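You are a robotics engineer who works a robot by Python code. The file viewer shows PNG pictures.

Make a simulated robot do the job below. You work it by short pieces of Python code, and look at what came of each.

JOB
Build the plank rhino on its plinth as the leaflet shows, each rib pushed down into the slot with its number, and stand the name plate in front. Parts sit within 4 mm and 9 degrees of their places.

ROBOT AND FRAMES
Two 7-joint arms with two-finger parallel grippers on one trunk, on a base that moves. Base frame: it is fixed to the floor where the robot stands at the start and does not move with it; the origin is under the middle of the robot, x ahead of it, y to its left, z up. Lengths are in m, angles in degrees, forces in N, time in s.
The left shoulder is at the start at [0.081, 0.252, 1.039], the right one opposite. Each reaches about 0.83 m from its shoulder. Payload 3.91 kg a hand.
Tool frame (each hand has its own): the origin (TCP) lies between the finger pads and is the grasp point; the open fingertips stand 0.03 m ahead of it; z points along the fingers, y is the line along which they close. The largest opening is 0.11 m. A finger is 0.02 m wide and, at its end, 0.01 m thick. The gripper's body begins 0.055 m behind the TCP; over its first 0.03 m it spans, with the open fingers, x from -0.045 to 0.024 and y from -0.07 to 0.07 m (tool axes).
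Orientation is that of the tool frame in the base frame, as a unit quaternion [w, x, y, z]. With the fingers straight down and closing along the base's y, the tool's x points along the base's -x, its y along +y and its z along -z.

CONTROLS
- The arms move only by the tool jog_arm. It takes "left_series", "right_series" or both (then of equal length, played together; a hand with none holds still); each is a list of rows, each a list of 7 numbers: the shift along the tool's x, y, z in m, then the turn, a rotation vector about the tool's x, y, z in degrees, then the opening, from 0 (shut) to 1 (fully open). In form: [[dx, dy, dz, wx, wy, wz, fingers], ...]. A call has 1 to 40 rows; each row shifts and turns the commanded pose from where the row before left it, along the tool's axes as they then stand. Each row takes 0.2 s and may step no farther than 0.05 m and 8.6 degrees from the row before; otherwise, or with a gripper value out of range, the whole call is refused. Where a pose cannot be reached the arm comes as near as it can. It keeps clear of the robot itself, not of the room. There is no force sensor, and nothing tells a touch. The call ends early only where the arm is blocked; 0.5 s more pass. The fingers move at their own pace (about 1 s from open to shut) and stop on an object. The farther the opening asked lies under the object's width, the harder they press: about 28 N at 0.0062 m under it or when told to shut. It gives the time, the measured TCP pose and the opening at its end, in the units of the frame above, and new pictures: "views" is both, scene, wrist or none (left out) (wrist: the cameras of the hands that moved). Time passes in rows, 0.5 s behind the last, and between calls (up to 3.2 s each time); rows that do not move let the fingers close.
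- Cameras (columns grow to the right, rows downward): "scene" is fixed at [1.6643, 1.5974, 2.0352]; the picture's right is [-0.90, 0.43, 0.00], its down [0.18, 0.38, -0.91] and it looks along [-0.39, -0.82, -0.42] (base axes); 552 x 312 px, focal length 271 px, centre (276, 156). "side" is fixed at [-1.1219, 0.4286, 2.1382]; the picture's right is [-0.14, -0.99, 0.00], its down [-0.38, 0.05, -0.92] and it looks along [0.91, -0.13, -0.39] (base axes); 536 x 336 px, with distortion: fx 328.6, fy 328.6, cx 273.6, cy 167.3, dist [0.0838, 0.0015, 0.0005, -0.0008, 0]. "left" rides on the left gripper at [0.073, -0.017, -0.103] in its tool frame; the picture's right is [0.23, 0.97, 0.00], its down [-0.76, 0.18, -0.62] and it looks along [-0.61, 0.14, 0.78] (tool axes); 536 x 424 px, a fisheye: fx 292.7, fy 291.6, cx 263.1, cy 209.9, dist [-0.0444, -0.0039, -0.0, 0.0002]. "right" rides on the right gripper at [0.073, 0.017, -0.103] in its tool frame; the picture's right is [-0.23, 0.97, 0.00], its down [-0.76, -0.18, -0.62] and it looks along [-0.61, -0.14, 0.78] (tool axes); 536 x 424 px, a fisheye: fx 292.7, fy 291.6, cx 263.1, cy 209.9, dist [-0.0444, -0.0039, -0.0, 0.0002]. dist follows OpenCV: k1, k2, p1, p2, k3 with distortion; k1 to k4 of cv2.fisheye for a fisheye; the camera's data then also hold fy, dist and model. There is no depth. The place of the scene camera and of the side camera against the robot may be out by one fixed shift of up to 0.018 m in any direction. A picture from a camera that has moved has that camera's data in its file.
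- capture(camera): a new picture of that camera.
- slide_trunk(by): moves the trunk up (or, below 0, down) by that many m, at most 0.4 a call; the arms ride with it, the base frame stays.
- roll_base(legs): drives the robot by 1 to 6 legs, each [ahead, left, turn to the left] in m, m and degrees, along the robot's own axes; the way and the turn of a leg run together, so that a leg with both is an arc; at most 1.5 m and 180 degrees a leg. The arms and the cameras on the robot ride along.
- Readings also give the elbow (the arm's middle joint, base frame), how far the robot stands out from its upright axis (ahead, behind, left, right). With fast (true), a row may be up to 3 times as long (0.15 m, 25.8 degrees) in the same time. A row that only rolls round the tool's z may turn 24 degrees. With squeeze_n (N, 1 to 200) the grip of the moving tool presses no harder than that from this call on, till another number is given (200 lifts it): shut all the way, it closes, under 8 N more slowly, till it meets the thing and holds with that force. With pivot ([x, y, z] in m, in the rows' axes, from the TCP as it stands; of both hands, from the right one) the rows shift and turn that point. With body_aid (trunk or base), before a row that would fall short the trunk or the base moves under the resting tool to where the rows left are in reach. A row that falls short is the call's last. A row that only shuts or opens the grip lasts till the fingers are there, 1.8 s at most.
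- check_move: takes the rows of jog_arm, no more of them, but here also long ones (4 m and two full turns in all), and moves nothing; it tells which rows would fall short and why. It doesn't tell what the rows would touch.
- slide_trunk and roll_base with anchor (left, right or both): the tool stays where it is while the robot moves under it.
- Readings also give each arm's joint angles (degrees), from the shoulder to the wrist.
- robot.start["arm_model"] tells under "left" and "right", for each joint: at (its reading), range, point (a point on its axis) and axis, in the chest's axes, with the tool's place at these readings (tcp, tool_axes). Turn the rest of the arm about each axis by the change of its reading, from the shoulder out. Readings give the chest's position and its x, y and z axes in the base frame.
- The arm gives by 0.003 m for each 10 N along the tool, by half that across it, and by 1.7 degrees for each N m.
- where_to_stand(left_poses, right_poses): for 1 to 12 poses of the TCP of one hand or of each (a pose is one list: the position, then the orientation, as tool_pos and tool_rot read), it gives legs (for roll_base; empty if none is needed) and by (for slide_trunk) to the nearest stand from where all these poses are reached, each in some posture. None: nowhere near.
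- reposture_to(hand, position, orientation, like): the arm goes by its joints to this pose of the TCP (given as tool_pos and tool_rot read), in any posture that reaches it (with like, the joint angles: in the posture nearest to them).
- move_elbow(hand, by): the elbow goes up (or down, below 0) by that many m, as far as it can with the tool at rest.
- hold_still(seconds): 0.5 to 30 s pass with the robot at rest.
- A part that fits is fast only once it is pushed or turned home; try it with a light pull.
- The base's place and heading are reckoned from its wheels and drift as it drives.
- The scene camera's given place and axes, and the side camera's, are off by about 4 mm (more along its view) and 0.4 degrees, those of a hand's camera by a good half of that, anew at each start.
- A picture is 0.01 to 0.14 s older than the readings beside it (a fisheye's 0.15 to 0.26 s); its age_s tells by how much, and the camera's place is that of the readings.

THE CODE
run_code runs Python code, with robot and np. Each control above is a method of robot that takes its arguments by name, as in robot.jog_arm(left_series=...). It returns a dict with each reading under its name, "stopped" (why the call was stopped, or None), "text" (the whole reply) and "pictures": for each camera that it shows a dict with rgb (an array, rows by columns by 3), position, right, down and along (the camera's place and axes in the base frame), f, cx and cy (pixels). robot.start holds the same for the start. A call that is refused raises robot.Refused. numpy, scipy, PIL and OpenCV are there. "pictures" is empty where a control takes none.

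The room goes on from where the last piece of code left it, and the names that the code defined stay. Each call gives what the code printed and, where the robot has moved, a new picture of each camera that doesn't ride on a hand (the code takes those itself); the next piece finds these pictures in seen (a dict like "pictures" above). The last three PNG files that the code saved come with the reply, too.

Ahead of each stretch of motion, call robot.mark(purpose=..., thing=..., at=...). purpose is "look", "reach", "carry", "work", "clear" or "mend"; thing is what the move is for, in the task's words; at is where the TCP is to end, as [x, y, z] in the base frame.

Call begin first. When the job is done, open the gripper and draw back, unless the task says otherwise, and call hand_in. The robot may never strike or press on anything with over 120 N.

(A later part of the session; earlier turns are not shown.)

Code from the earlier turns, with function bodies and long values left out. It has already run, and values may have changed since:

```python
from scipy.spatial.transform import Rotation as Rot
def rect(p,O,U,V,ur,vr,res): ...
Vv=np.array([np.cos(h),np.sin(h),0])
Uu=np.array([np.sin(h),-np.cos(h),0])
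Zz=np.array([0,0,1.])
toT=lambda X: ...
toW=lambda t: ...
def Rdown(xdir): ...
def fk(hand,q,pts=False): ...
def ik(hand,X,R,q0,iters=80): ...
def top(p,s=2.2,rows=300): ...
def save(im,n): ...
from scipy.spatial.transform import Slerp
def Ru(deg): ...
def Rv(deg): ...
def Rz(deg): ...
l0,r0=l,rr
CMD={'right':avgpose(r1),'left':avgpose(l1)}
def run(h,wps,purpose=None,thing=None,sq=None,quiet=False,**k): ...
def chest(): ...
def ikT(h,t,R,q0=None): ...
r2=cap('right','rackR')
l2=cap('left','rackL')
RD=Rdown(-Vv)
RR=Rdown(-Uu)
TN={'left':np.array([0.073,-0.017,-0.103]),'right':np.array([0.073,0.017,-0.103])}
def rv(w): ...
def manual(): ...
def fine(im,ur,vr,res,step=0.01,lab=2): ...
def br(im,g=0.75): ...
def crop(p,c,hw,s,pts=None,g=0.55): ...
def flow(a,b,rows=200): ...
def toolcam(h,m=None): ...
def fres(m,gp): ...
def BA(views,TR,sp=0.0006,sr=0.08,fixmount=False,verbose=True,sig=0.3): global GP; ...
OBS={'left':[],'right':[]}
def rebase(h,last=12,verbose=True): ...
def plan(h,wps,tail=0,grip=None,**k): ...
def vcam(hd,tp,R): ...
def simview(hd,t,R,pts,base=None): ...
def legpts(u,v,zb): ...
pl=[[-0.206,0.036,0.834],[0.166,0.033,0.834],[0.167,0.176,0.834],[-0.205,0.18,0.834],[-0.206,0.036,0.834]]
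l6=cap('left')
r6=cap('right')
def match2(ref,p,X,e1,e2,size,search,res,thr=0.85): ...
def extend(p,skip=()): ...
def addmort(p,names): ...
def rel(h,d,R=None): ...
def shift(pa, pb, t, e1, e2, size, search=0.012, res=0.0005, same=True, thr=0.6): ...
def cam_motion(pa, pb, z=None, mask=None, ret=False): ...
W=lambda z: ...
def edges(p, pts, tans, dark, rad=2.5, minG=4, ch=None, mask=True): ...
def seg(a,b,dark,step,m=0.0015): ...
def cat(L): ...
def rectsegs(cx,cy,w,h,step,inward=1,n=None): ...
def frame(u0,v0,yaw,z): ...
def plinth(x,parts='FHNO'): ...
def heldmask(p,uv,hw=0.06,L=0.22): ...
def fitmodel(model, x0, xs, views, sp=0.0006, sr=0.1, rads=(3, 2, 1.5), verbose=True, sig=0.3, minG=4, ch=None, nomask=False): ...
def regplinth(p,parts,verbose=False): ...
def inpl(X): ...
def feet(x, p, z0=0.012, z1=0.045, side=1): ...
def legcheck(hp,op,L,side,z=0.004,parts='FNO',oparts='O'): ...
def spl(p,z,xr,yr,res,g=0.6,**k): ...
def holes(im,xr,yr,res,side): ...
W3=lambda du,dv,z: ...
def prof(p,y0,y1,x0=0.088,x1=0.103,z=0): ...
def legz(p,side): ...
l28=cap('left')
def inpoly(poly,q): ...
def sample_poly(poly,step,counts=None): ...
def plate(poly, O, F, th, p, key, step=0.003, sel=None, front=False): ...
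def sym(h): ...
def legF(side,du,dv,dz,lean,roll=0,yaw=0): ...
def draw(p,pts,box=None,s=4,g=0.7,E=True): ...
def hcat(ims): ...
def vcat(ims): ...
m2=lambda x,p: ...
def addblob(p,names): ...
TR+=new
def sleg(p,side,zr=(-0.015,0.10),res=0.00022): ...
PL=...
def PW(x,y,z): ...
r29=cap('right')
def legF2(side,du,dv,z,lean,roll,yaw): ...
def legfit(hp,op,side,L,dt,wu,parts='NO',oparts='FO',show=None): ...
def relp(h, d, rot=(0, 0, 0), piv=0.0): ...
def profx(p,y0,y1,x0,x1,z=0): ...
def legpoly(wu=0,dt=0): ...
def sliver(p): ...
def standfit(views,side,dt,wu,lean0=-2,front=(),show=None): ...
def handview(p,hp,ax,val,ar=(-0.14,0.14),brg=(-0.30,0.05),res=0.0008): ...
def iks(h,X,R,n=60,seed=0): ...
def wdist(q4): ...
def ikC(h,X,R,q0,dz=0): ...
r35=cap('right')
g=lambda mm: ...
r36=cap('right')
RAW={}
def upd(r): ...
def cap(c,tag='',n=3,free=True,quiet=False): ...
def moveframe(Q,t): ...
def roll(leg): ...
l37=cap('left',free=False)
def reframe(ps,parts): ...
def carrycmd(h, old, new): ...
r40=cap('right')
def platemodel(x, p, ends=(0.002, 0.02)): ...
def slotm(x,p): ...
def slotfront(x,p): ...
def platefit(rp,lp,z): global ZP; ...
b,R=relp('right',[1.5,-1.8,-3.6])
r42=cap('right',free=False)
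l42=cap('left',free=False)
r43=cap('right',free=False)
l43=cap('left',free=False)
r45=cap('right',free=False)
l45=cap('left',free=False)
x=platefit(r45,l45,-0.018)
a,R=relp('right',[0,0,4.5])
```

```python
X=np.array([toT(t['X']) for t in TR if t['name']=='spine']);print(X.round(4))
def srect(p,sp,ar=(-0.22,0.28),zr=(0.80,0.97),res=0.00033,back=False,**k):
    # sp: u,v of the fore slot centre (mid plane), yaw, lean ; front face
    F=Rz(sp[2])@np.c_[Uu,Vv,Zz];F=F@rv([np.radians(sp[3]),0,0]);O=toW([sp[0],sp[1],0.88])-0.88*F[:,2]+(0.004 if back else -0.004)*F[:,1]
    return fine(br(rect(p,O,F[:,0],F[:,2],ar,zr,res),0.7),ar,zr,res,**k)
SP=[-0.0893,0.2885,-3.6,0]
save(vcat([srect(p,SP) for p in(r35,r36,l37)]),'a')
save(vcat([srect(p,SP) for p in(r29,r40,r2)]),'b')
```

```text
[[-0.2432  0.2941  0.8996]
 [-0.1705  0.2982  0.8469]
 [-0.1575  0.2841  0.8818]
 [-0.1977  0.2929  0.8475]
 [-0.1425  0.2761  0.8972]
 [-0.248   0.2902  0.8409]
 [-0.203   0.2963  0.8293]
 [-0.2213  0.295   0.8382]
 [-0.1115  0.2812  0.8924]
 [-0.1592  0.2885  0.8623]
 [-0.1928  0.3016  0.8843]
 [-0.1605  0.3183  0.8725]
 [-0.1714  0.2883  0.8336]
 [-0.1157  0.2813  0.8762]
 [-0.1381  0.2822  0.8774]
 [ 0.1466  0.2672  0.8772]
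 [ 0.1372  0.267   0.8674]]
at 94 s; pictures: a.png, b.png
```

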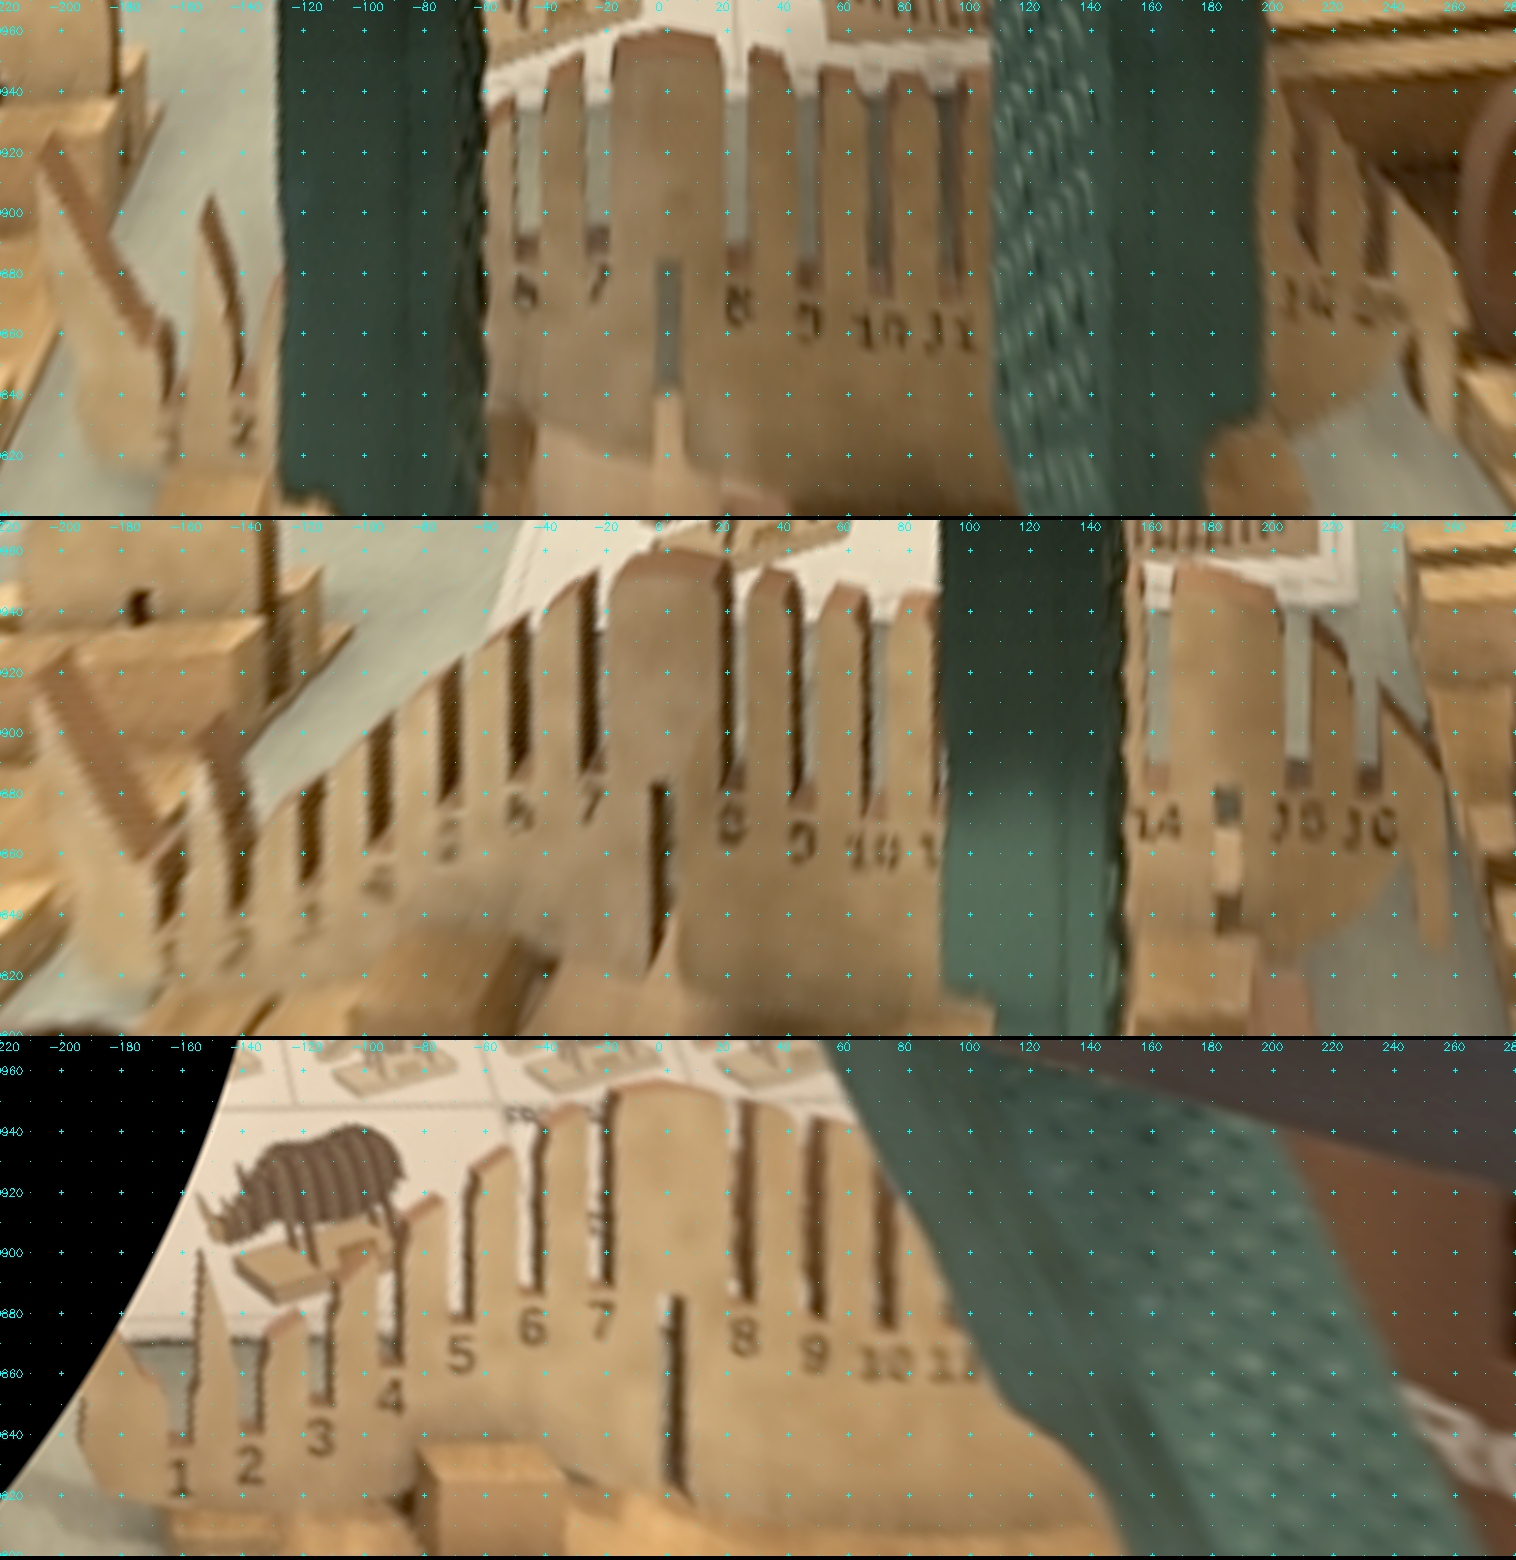

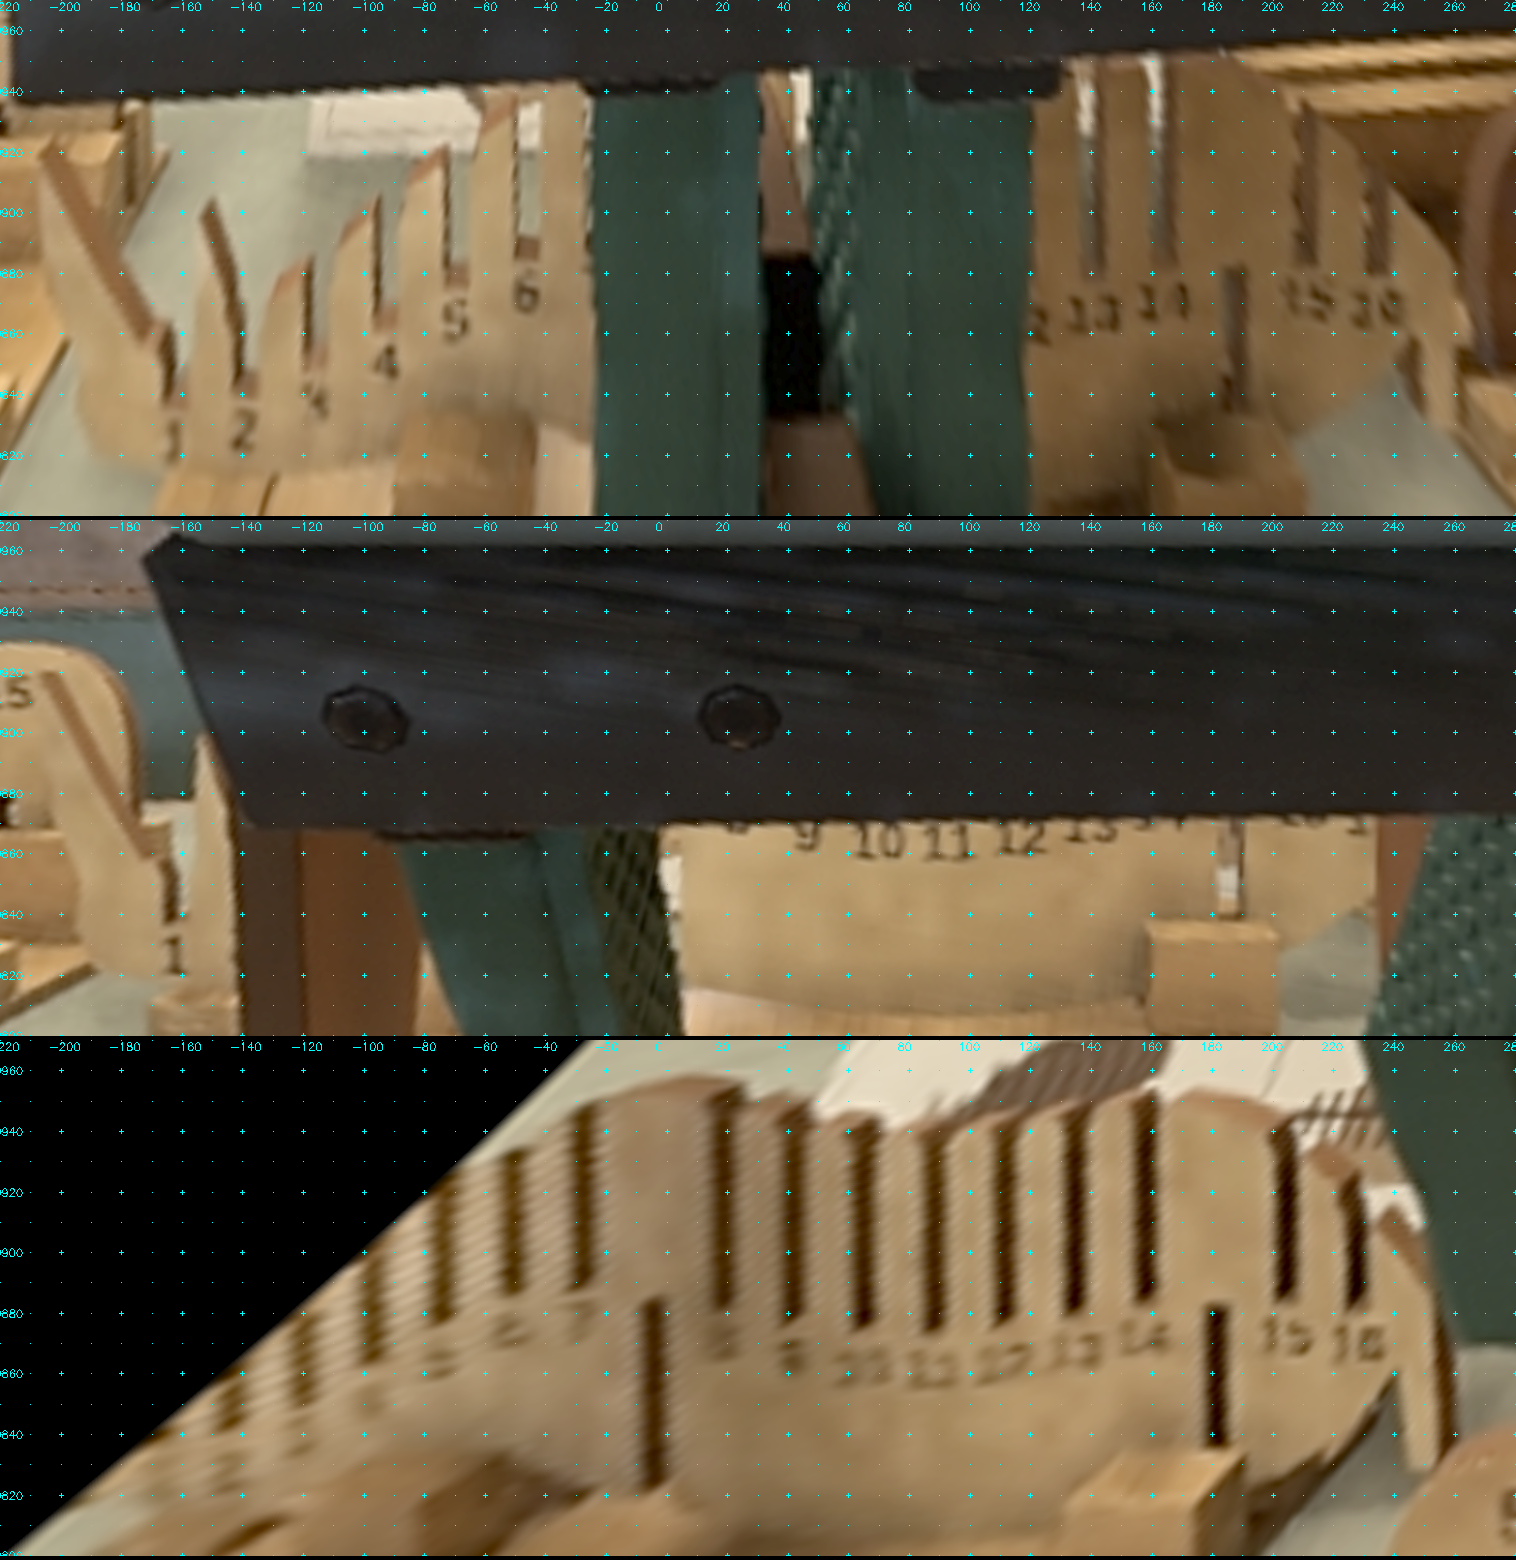

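```python
KS={n:(n-8 if n<8 else (n-7 if n<15 else n-6)) for n in range(1,17)}
SB=dict(zip(range(1,17),[837,840,849,862,876,885,887,883,877,874,874,876,879,882,883,881]))
TOPA=[-170,-130,-107,-84,-61,-38,-15,0,15,35,58,81,104,127,150,172,195,218,241,256];TOPZ=[860,872,888,910,928,941,950,953,951,946,941,939,940,944,947,947,942,927,905,880]
stop=lambda a:np.interp(a,TOPA,TOPZ)
def sframe(x):
    F=Rz(x[2])@np.c_[Uu,Vv,Zz]@rv([np.radians(x[3]),np.radians(x[5]),0]);return toW([x[0],x[1],0.88+x[4]]),F
def spine(x,p,pitch=0.023,hw=0.0044,slots=None,legs=True,ends=True):
    # x: u,v,yaw,lean,dz,roll ; edges of the face towards the camera
    O,F=sframe(x);y=0.004*np.sign((p['position']-O)@F[:,1]);L=[]
    for n in (slots or range(1,17)):
        a=KS[n]*pitch
        for s in(-1,1):
            z1=stop(KS[n]*23+s*5)-10 if n>2 else 852
            L.append(seg([a+s*hw,y,(SB[n]+3-880)/1e3],[a+s*hw,y,(z1-880)/1e3],[0,0,0],0.004,0))
        if ends: L.append(seg([a-0.001,y,(SB[n]-880)/1e3],[a+0.001,y,(SB[n]-880)/1e3],[0,0,0],0.002,0))
    if legs:
        for a,zt in((0,885),(8*pitch,882)):
            for s in(-1,1): L.append(seg([a+s*hw,y,-0.038],[a+s*hw,y,(zt-883)/1e3],[0,0,0],0.004,0))
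            if ends: L.append(seg([a-0.001,y,(zt-880)/1e3],[a+0.001,y,(zt-880)/1e3],[0,0,0],0.002,0))
    a,t,d=cat(L);return O+a@F.T,t@F.T,None
for p in(r35,r36): p['held']=None
SV=[r2,l2,l0,r29,r35,r36,l37,l28,l6,r6]
x,sd=fitmodel(lambda x,p:spine(x[:6],p,x[6],x[7]),[-0.0893,0.285,-3.6,0,0,0,0.023,0.0044],[2e-3,4e-3,1,1,2e-3,0.3,1e-4,3e-4],SV,sp=0,rads=(2.5,2,1.5,1.2))
print(x*[1e3,1e3,1,1,1e3,1,1e3,1e3],sd*[1e3,1e3,1,1,1e3,1,1e3,1e3],sep='\n');SP0=x[:6].copy()
def srect(p,sp,ar=(-0.22,0.28),zr=(0.80,0.97),res=0.00033,**k):
    O,F=sframe(sp);y=0.004*np.sign((p['position']-O)@F[:,1])
    return fine(br(rect(p,O-0.88*F[:,2]+y*F[:,1],F[:,0],F[:,2],ar,zr,res),0.7),ar,zr,res,**k)
save(vcat([hcat([srect(r35,SP0,(-0.06,0.11),res=0.00025,step=0.005,lab=4),srect(r36,SP0,(0.14,0.27),res=0.00025,step=0.005,lab=4)]),srect(l28,SP0,(-0.22,0.08),res=0.00025,step=0.005,lab=4)]),'a')
```

```text
view 11 right 361 / 408 med 0.05 [-0.64 -0.04 -0.33 -0.08 -0.04  0.09]
  view 12 left 197 / 408 med 0.30 [-0.1  -0.33  0.11 -0.11 -0.07  0.07]
  view None left 355 / 408 med 0.08 [-0.39  0.28  0.28 -0.01  0.02 -0.04]
  view 68 right 170 / 408 med 0.17 [-0.9   1.74  2.73  0.02 -0.    0.09]
  view 82 right 197 / 408 med 0.21 [-1.06  0.02  0.16 -0.01  0.07  0.1 ]
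  view 84 right 267 / 408 med 0.11 [ 0.07  0.47  0.22  0.04 -0.01  0.07]
  view 87 left 177 / 408 med 0.29 [-0.5   0.72 -2.37 -0.08 -0.05 -0.05]
  view 66 left 262 / 408 med 0.15 [ 0.84 -0.08  0.15  0.05  0.12  0.2 ]
  view 23 left 157 / 408 med 0.27 [ 0.42  0.1   0.36 -0.06 -0.02 -0.12]
  view 24 right 347 / 408 med 0.08 [-0.08  0.1   0.12 -0.   -0.   -0.21]
[-88.9701 285.7071  -3.7265   0.1055   2.0758  -0.0713  23.0558   3.98  ]
[0.0203 0.0235 0.0108 0.0459 0.0664 0.0267 0.004  0.0189]
at 94 s; pictures: a.png
```

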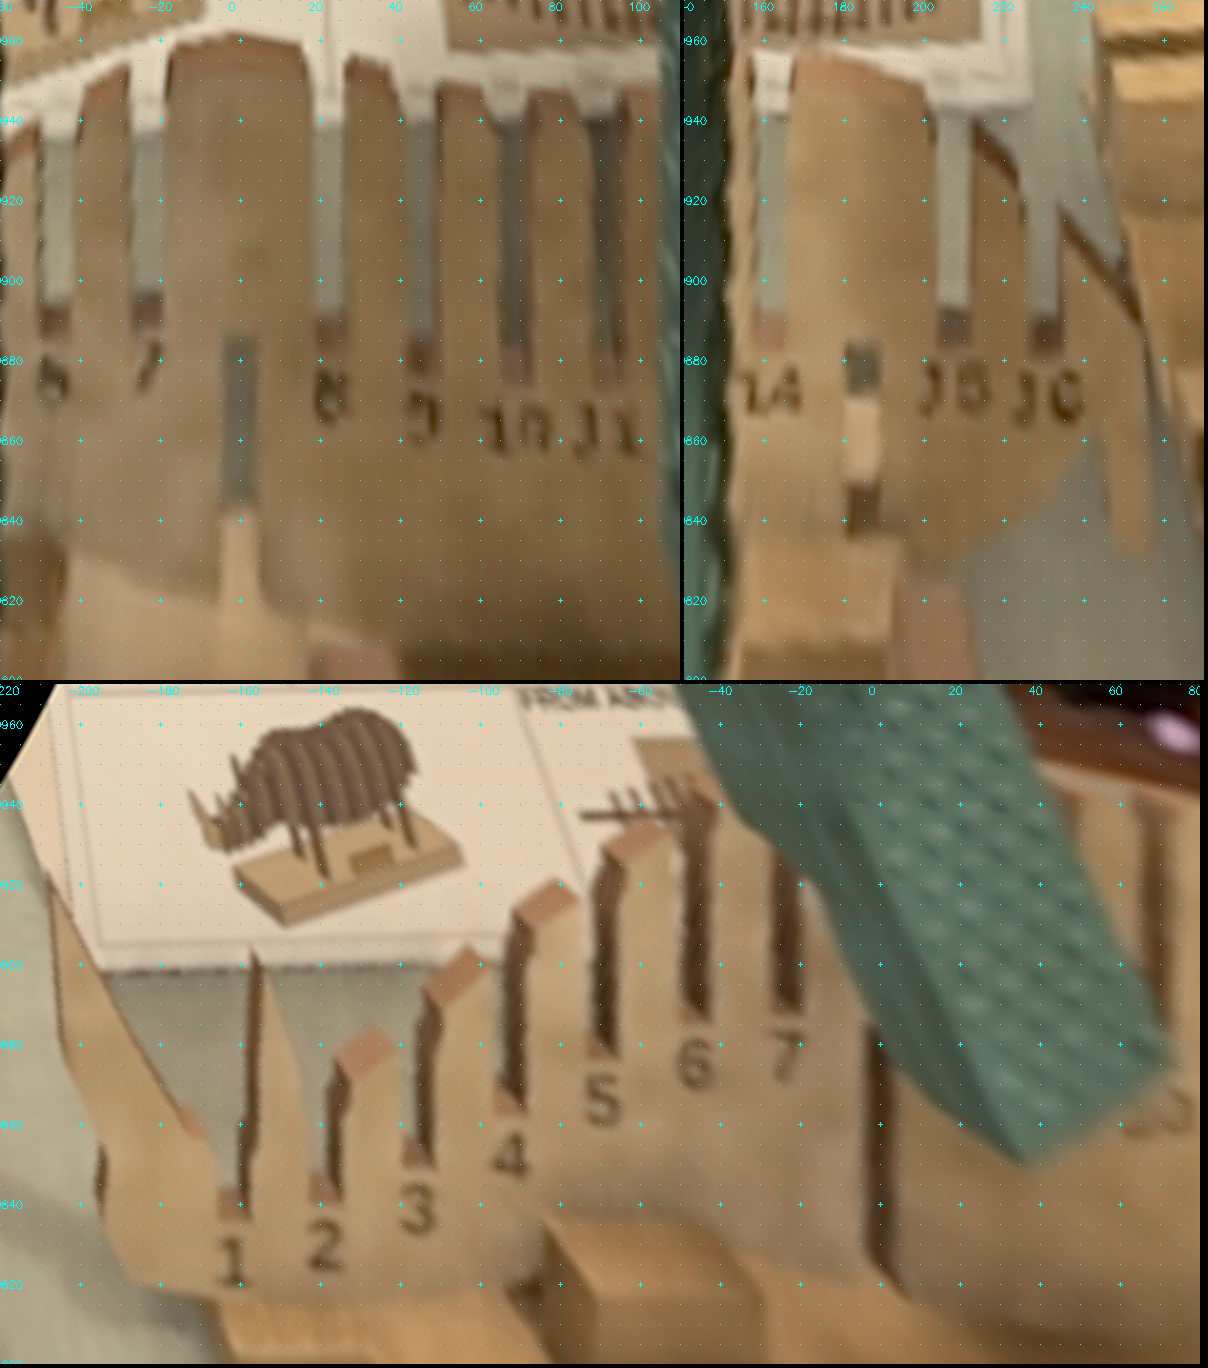

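```python
def ikS(h,X,R,q0,dv=0.13):
    C,CR=chest();C=C+dv*Vv;q,e,mg=ik(h,CR.T@(X-C),CR.T@R,q0);J=C+fk(h,q,True)[2]@CR.T;return q.round(),round(e,4),round(mg),toT(J[3]).round(2)
def fromcam(h,c,R): return toW(c)-R@TN[h]
spts=[[[-0.092+a/1e3,0.107,(z+89)/1e3] for a,z in zip(TOPA,TOPZ)],legpts(-0.091,0.108,0.816),legpts(0.093,0.106,0.816),pl,[[0,0.107+0.06*np.cos(a),1.11+0.068*np.sin(a)] for a in np.linspace(0,6.3,30)]]
ims=[]
for c,R in(([0.38,0.04,1.15],Rv(60)@RD),([0.38,0.05,1.15],Rv(60)@Ru(-5)@RD),([0.38,0.08,1.17],Rv(78)@RR),([0.37,0.04,1.17],Rv(50)@RD)):
    X=fromcam('right',c,R);print(toT(X),ikS('right',X,R,[110,60,-90,120,-90,80,-100]));ims.append(simview('right',toT(X),R,spts))
save(np.vstack([np.hstack(ims[:2]),np.hstack(ims[2:])]),'a')
O,F=sframe(SP0);GS=O+0.0575*F[:,0];GS[2]=0.925;RS=Rz(SP0[2])@RR
for X,R in((GS,RS),(GS+0.26*Zz,RS),(PW(-0.0345,0,0.352),Rz(PL[2])@RR),(PW(-0.0345,0,0.18),Rz(PL[2])@RR)): print(ikS('left',X,R,[90,30,-80,100,90,-80,-10]))
```

```text
[0.2993 0.113  1.0838] (array([  98.,   93.,  -94.,  113.,  -32.,   68., -172.]), np.float64(0.0221), 0, array([ 0.54, -0.18,  1.23]))
[0.2941 0.1137 1.0808] (array([  79.,   90.,  -76.,  111.,  -32.,   72., -172.]), np.float64(0.0215), 0, array([ 0.54, -0.16,  1.23]))
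[0.2944 0.063  1.0772] (array([  71.,   99.,  -83.,  116.,  -11.,   68., -112.]), np.float64(0.0), 28, array([ 0.54, -0.21,  1.25]))
[0.302  0.113  1.0908] (array([  91.,   93.,  -81.,  116.,  -43.,   70., -168.]), np.float64(0.0), 4, array([ 0.54, -0.18,  1.24]))
(array([ 91.,   6., -93.,  72.,  79., -83., -27.]), np.float64(0.0), 29, array([-0.3 ,  0.14,  1.16]))
(array([122.,   5., -92.,  70., 107., -95., -28.]), np.float64(0.0), 20, array([-0.3 ,  0.13,  1.34]))
(array([126.,  13., -87., 109., 113., -90.,   6.]), np.float64(0.0), 25, array([-0.34,  0.12,  1.36]))
(array([107.,  12., -98., 114.,  89., -82.,  12.]), np.float64(0.0), 30, array([-0.34,  0.14,  1.25]))
at 94 s; pictures: a.png
```

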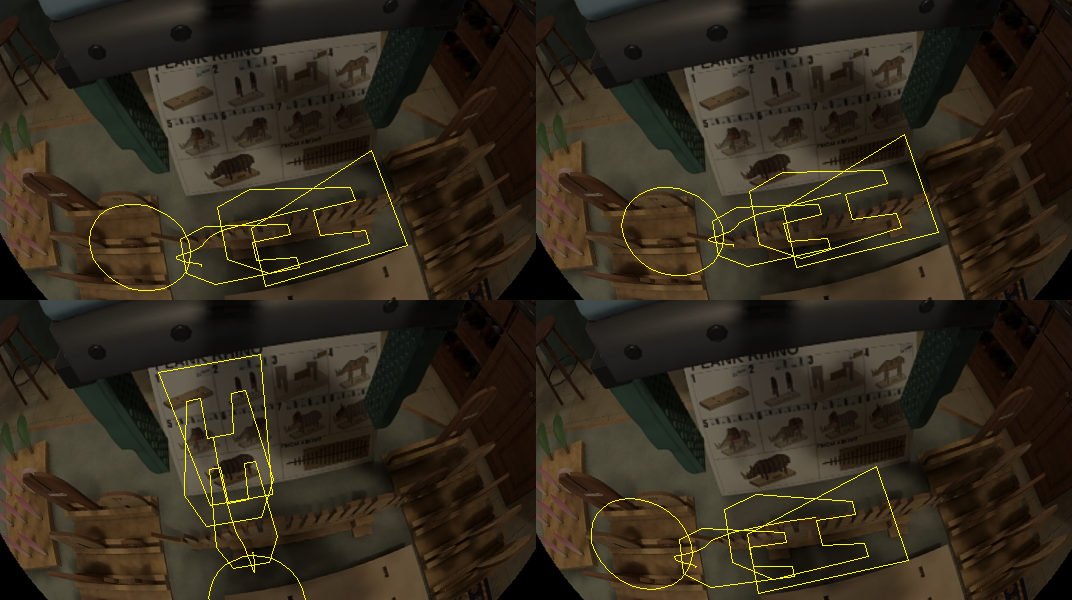

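```python
ims=[]
for c,R in(([0.37,0.06,1.16],Rv(58)@Rz(-15)@RD),([0.37,0.07,1.16],Rv(62)@Rz(-25)@RD),([0.37,0.07,1.16],Rz(5)@Rv(62)@Rz(-25)@RD),([0.37,0.08,1.16],Rv(66)@Rz(-35)@RD)):
    X=fromcam('right',c,R);print(toT(X),ikS('right',X,R,[110,60,-90,120,-90,80,-100]));ims.append(simview('right',toT(X),R,spts))
save(np.vstack([np.hstack(ims[:2]),np.hstack(ims[2:])]),'a')
```

```text
[0.3014 0.1261 1.0755] (array([  80.,   91.,  -77.,  111.,  -34.,   67., -163.]), np.float64(0.0), 9, array([ 0.54, -0.17,  1.23]))
[0.3008 0.129  1.0708] (array([  76.,   90.,  -76.,  109.,  -30.,   67., -157.]), np.float64(0.0), 15, array([ 0.54, -0.16,  1.23]))
[0.2959 0.1227 1.0708] (array([  73.,   88.,  -72.,  108.,  -31.,   71., -158.]), np.float64(0.0), 14, array([ 0.54, -0.15,  1.22]))
[0.2986 0.13   1.0671] (array([  73.,   89.,  -75.,  108.,  -25.,   67., -152.]), np.float64(0.0), 20, array([ 0.54, -0.16,  1.23]))
at 94 s; pictures: a.png
```

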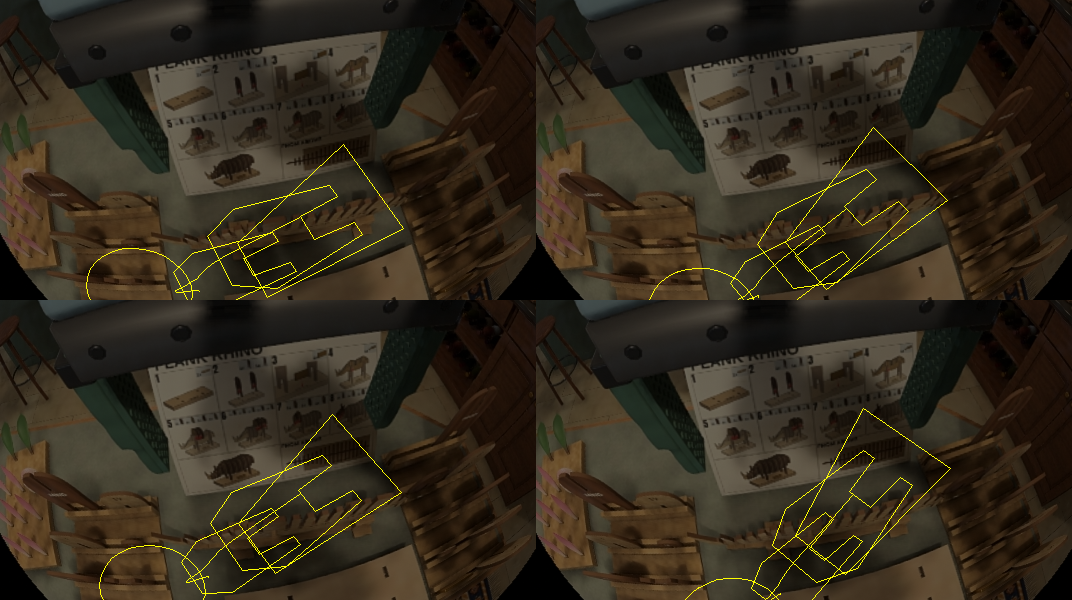

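```python
ROR=Rz(7)@Rv(62)@Rz(-15)@RD;XOR=fromcam('right',[0.37,0.06,1.16],ROR)
p0,R0=CMD['right'];half=Slerp([0,1],Rot.from_matrix([R0,ROR]))(0.45).as_matrix()
r=run('right',[(p0-R0[:,2]*0.07,R0,g(95),0.02),(toW([0.13,-0.008,1.0]),half,1.0,0.08),(XOR-0.128*Vv,ROR,1.0)],'clear','name plate',tail=1)
r46=cap('right');l46=cap('left',free=False);regplinth(r46,'O',True);regplinth(l46,'O',True)
robot.mark(purpose='reach',thing='spine',at=[float(x) for x in GS])
roll([0.128,0,0]);upd(robot.hold_still(seconds=0.5))
r47=cap('right',free=False);l47=cap('left',free=False)
reframe([r47,l47],['O','O']);carrycmd('left',l46,l47);carrycmd('right',r46,r47)
save(top(r47,1.8),'a');save(top(l47,1.8),'b');print(toT(np.r_[RAW['robot x, y, heading'][:2],0]))
```

```text
right T=[ 0.2907 -0.0107  1.0856] w=0.1094 q=[  94   89  -91  110  -30   73 -168] err(mm)=[2.5 0.7 5.1] rot=[ 0.34 -0.06 -0.02]
 cap right 102 pose-cmd [2.9 0.5 4.4] [ 0.35 -0.03  0.  ]
 cap left 103 pose-cmd [-0.8 -0.7 -1.3] [0.21 0.11 0.19]
  view 102 right 92 / 140 med 0.08 [ 0.39 -1.57 -0.13 -0.06 -0.05  0.02]
  view 103 left 95 / 140 med 0.08 [-1.16 -1.92 -0.86 -0.03  0.04 -0.05]
[0.4448, 0.1488, 61.1] [0.5062, 0.2554, 61.3] None
left T=[-0.2455  0.1089  1.0182] w=0.1089 q=[ 88  69 -82 134  94 -64 -29] err(mm)=[-2.9  2.6 -1.6] rot=[0.38 0.07 0.25]
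right T=[0.2911 0.1179 1.0826] w=0.1094 q=[  94   89  -91  110  -30   73 -168] err(mm)=[1.4 5.2 2.1] rot=[ 0.42 -0.21 -0.14]
 cap right 104 pose-cmd [0.8 5.7 2.5] [ 0.42 -0.13 -0.11]
 cap left 105 pose-cmd [-3.2  3.4 -1. ] [0.23 0.09 0.19]
  view 104 right 82 / 140 med 0.04 [-0.12 -3.17  0.78  0.03 -0.03  0.09]
  view 105 left 79 / 140 med 0.07 [-0.56 -1.97 -0.85  0.22  0.16  0.  ]
frame [-0.0003 -0.0026 -0.    ] [-0.3  0.8 -0.7  0.3 -0.8 -0. ]
left T=[-0.244   0.1071  1.0186] w=0.1089 q=[ 88  69 -82 134  94 -64 -29] err(mm)=[ 0.4 -3.5 -1.2] rot=[0.27 0.04 0.17]
right T=[0.2921 0.116  1.0824] w=0.1094 q=[  94   89  -91  110  -30   73 -168] err(mm)=[ 4.2 -0.3  1.9] rot=[ 0.42 -0.21 -0.09]
[-0.0423 -0.222   0.    ]
at 100 s; pictures: scene, side, a.png, b.png
```

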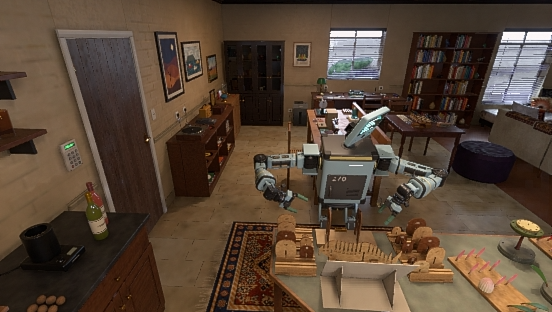

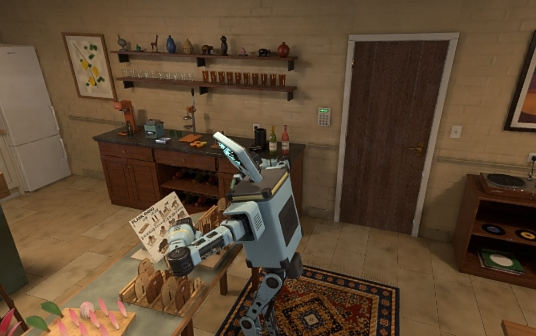

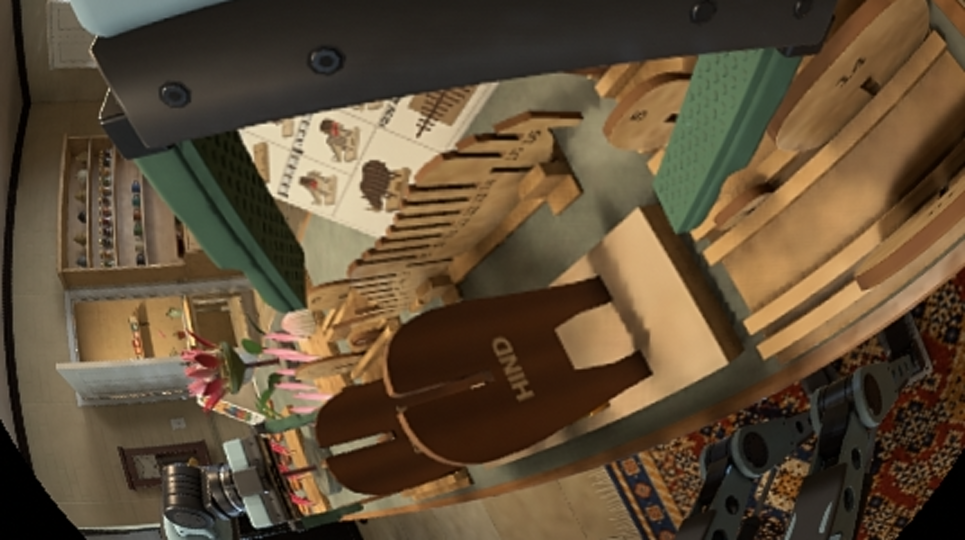

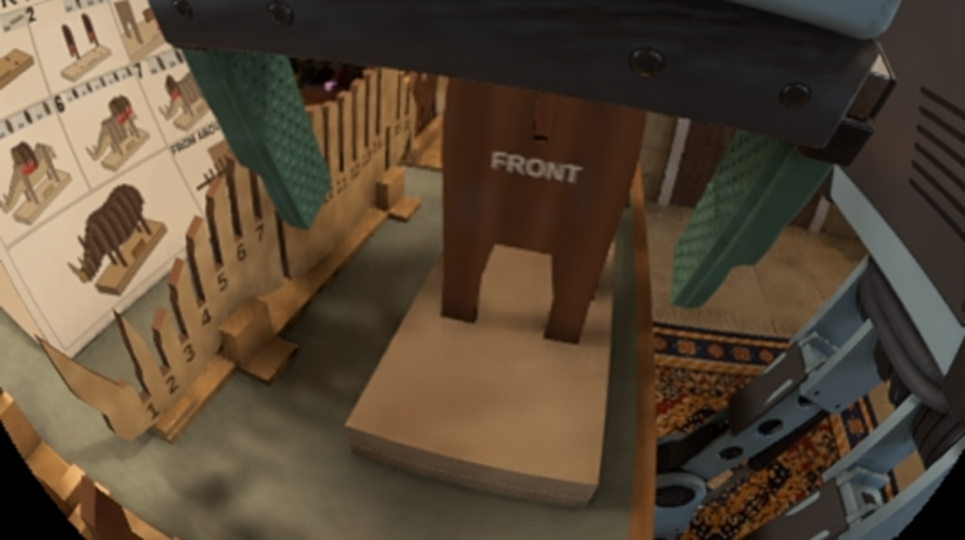

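```python
CMD['left']=(CMD['left'][0]-0.002*Vv,CMD['left'][1]);OBS['left']=[]
r=run('left',[(toW([-0.21,0.27,1.05]),Rv(-12)@RR,0.9,0.06),(GS+0.10*Zz-0.02*Uu,RS,g(60),0.03),(GS+0.065*Zz,RS,g(50))],'reach','spine',tail=2,v=0.035)
l48=cap('left');save(top(l48),'a')
def szs(p,sp,z,ar,yr=(-0.02,0.02),res=0.00015,**k):
    O,F=sframe(sp);return fine(br(rect(p,O+(z-0.88)*F[:,2],F[:,0],F[:,1],ar,yr,res),0.7),ar,yr,res,**k)
save(vcat([szs(l48,SP0,0.941,(-0.03,0.13),step=0.005,lab=2),szs(l48,SP0,0.951,(-0.03,0.13),step=0.005,lab=2)]),'b')
```

```text
left T=[-0.031   0.2833  0.989 ] w=0.0502 q=[ 98   6 -91  74  85 -87 -26] err(mm)=[ 0.6  1.4 -1. ] rot=[0.22 0.05 0.14]
 cap left 106 pose-cmd [ 0.3  1.6 -1.5] [0.19 0.11 0.15]
at 103 s; pictures: scene, side, a.png, b.png
```

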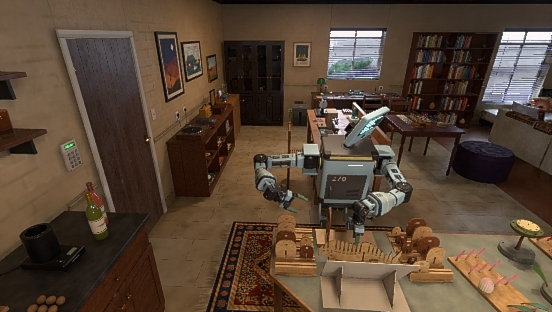

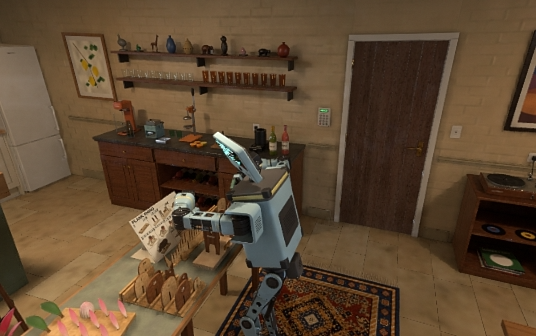

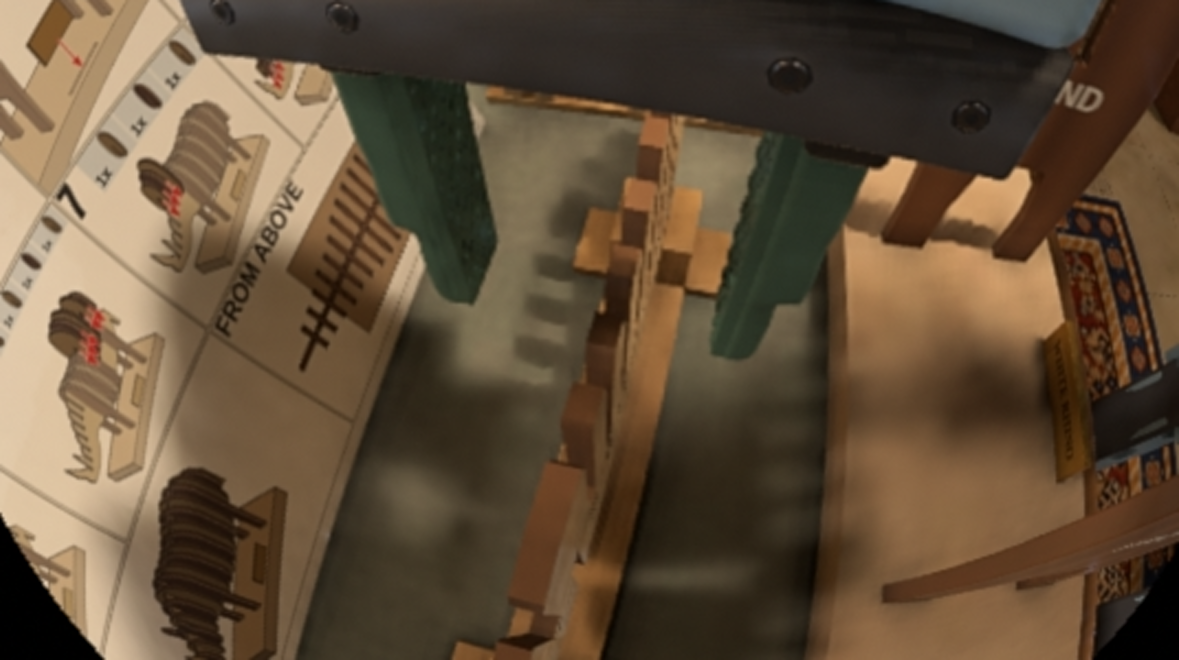

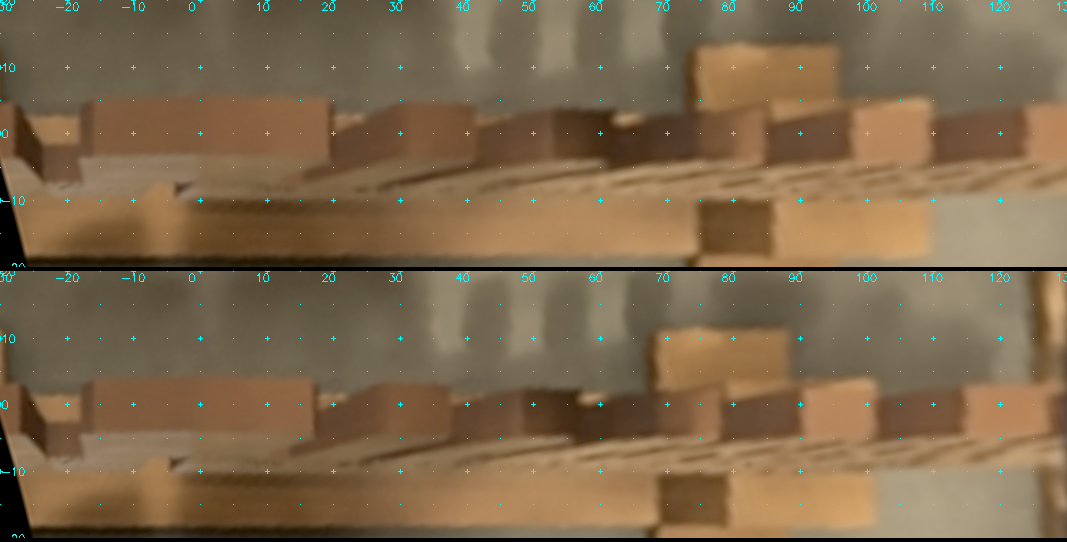

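```python
rebase('left',1)
r=run('left',[(GS+0.03*Zz,RS,g(30),0.01),(GS,RS,g(20))],'reach','spine',v=0.022,grip=0,tail=1)
l49=cap('left',free=False);save(top(l49,1.8),'a')
save(vcat([szs(l49,SP0,0.951,(-0.03,0.07),step=0.005,lab=2)]),'b')
```

```text
rebase left [ 1.03  1.24 -1.5 ] [0.22 0.01 0.15] res 1.58
left T=[-0.0314  0.2817  0.9273] w=0.0078 q=[ 93   5 -95  71  81 -81 -27] err(mm)=[ 0.2 -0.2  2.3] rot=[ 0.09  0.14 -0.  ]
 cap left 107 pose-cmd [ 0.1 -0.1  1.6] [0.07 0.19 0.05]
at 106 s; pictures: scene, side, a.png, b.png
```

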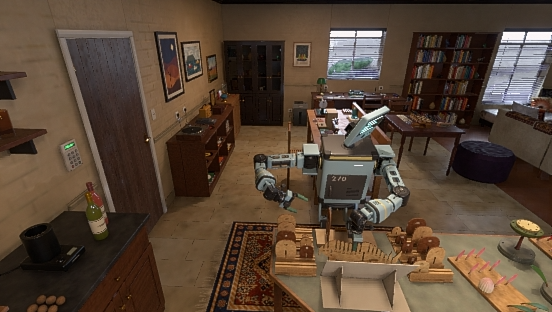

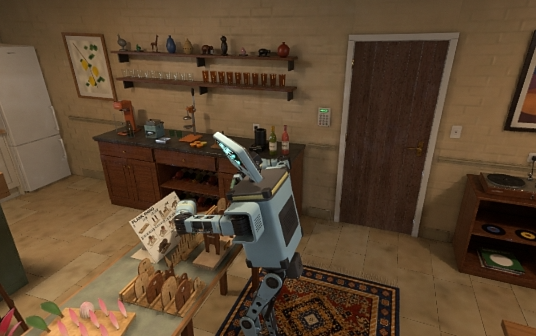

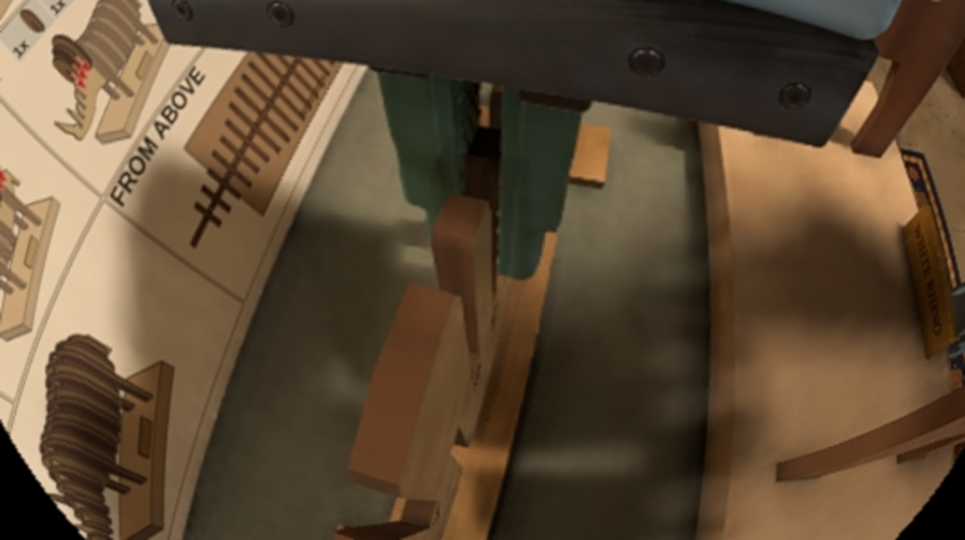

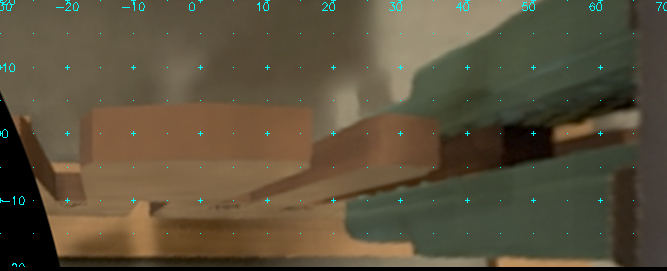

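```python
O,F=sframe(SP0);SIN=(l49['R'].T@(O-l49['P']),l49['R'].T@F)
def spine_tool(x,y,z):
    # tool pose that puts the spine frame at plinth coordinates x,y,z, squared
    O,F=frame(*PL[:4]);R=F@SIN[1].T;return PW(x,y,z)-R@SIN[0],R
ZSEAT=0.882+0.0885-PL[3]
p0,R0=CMD['left'];h,Rh=spine_tool(-PL[4],0,0.882+0.238-PL[3]);print(toT(h))
r=run('left',[(p0+0.05*Zz,R0,0,0),(p0+0.255*Zz-0.01*Vv,R0,0,0.05),(h+0.02*Zz,Rh,0,0.015),(h,Rh,0)],'carry','spine',tail=2,v=0.035)
l50=cap('left');r50=cap('right',free=False);save(top(l50),'a');save(top(r50),'b')
```

```text
[-0.0333  0.1072  1.1644]
left T=[-0.0337  0.107   1.165 ] w=0.0078 q=[117  12 -82 110 106 -96   8] err(mm)=[-0.3 -0.3  0.6] rot=[-0.1   0.29 -0.19]
 cap left 108 pose-cmd [-1.2 -0.1  0.5] [-0.13  0.29 -0.22]
 cap right 109 pose-cmd [ 3.3 -0.1  2.4] [ 0.42 -0.14 -0.06]
at 109 s; pictures: scene, side, a.png, b.png
```

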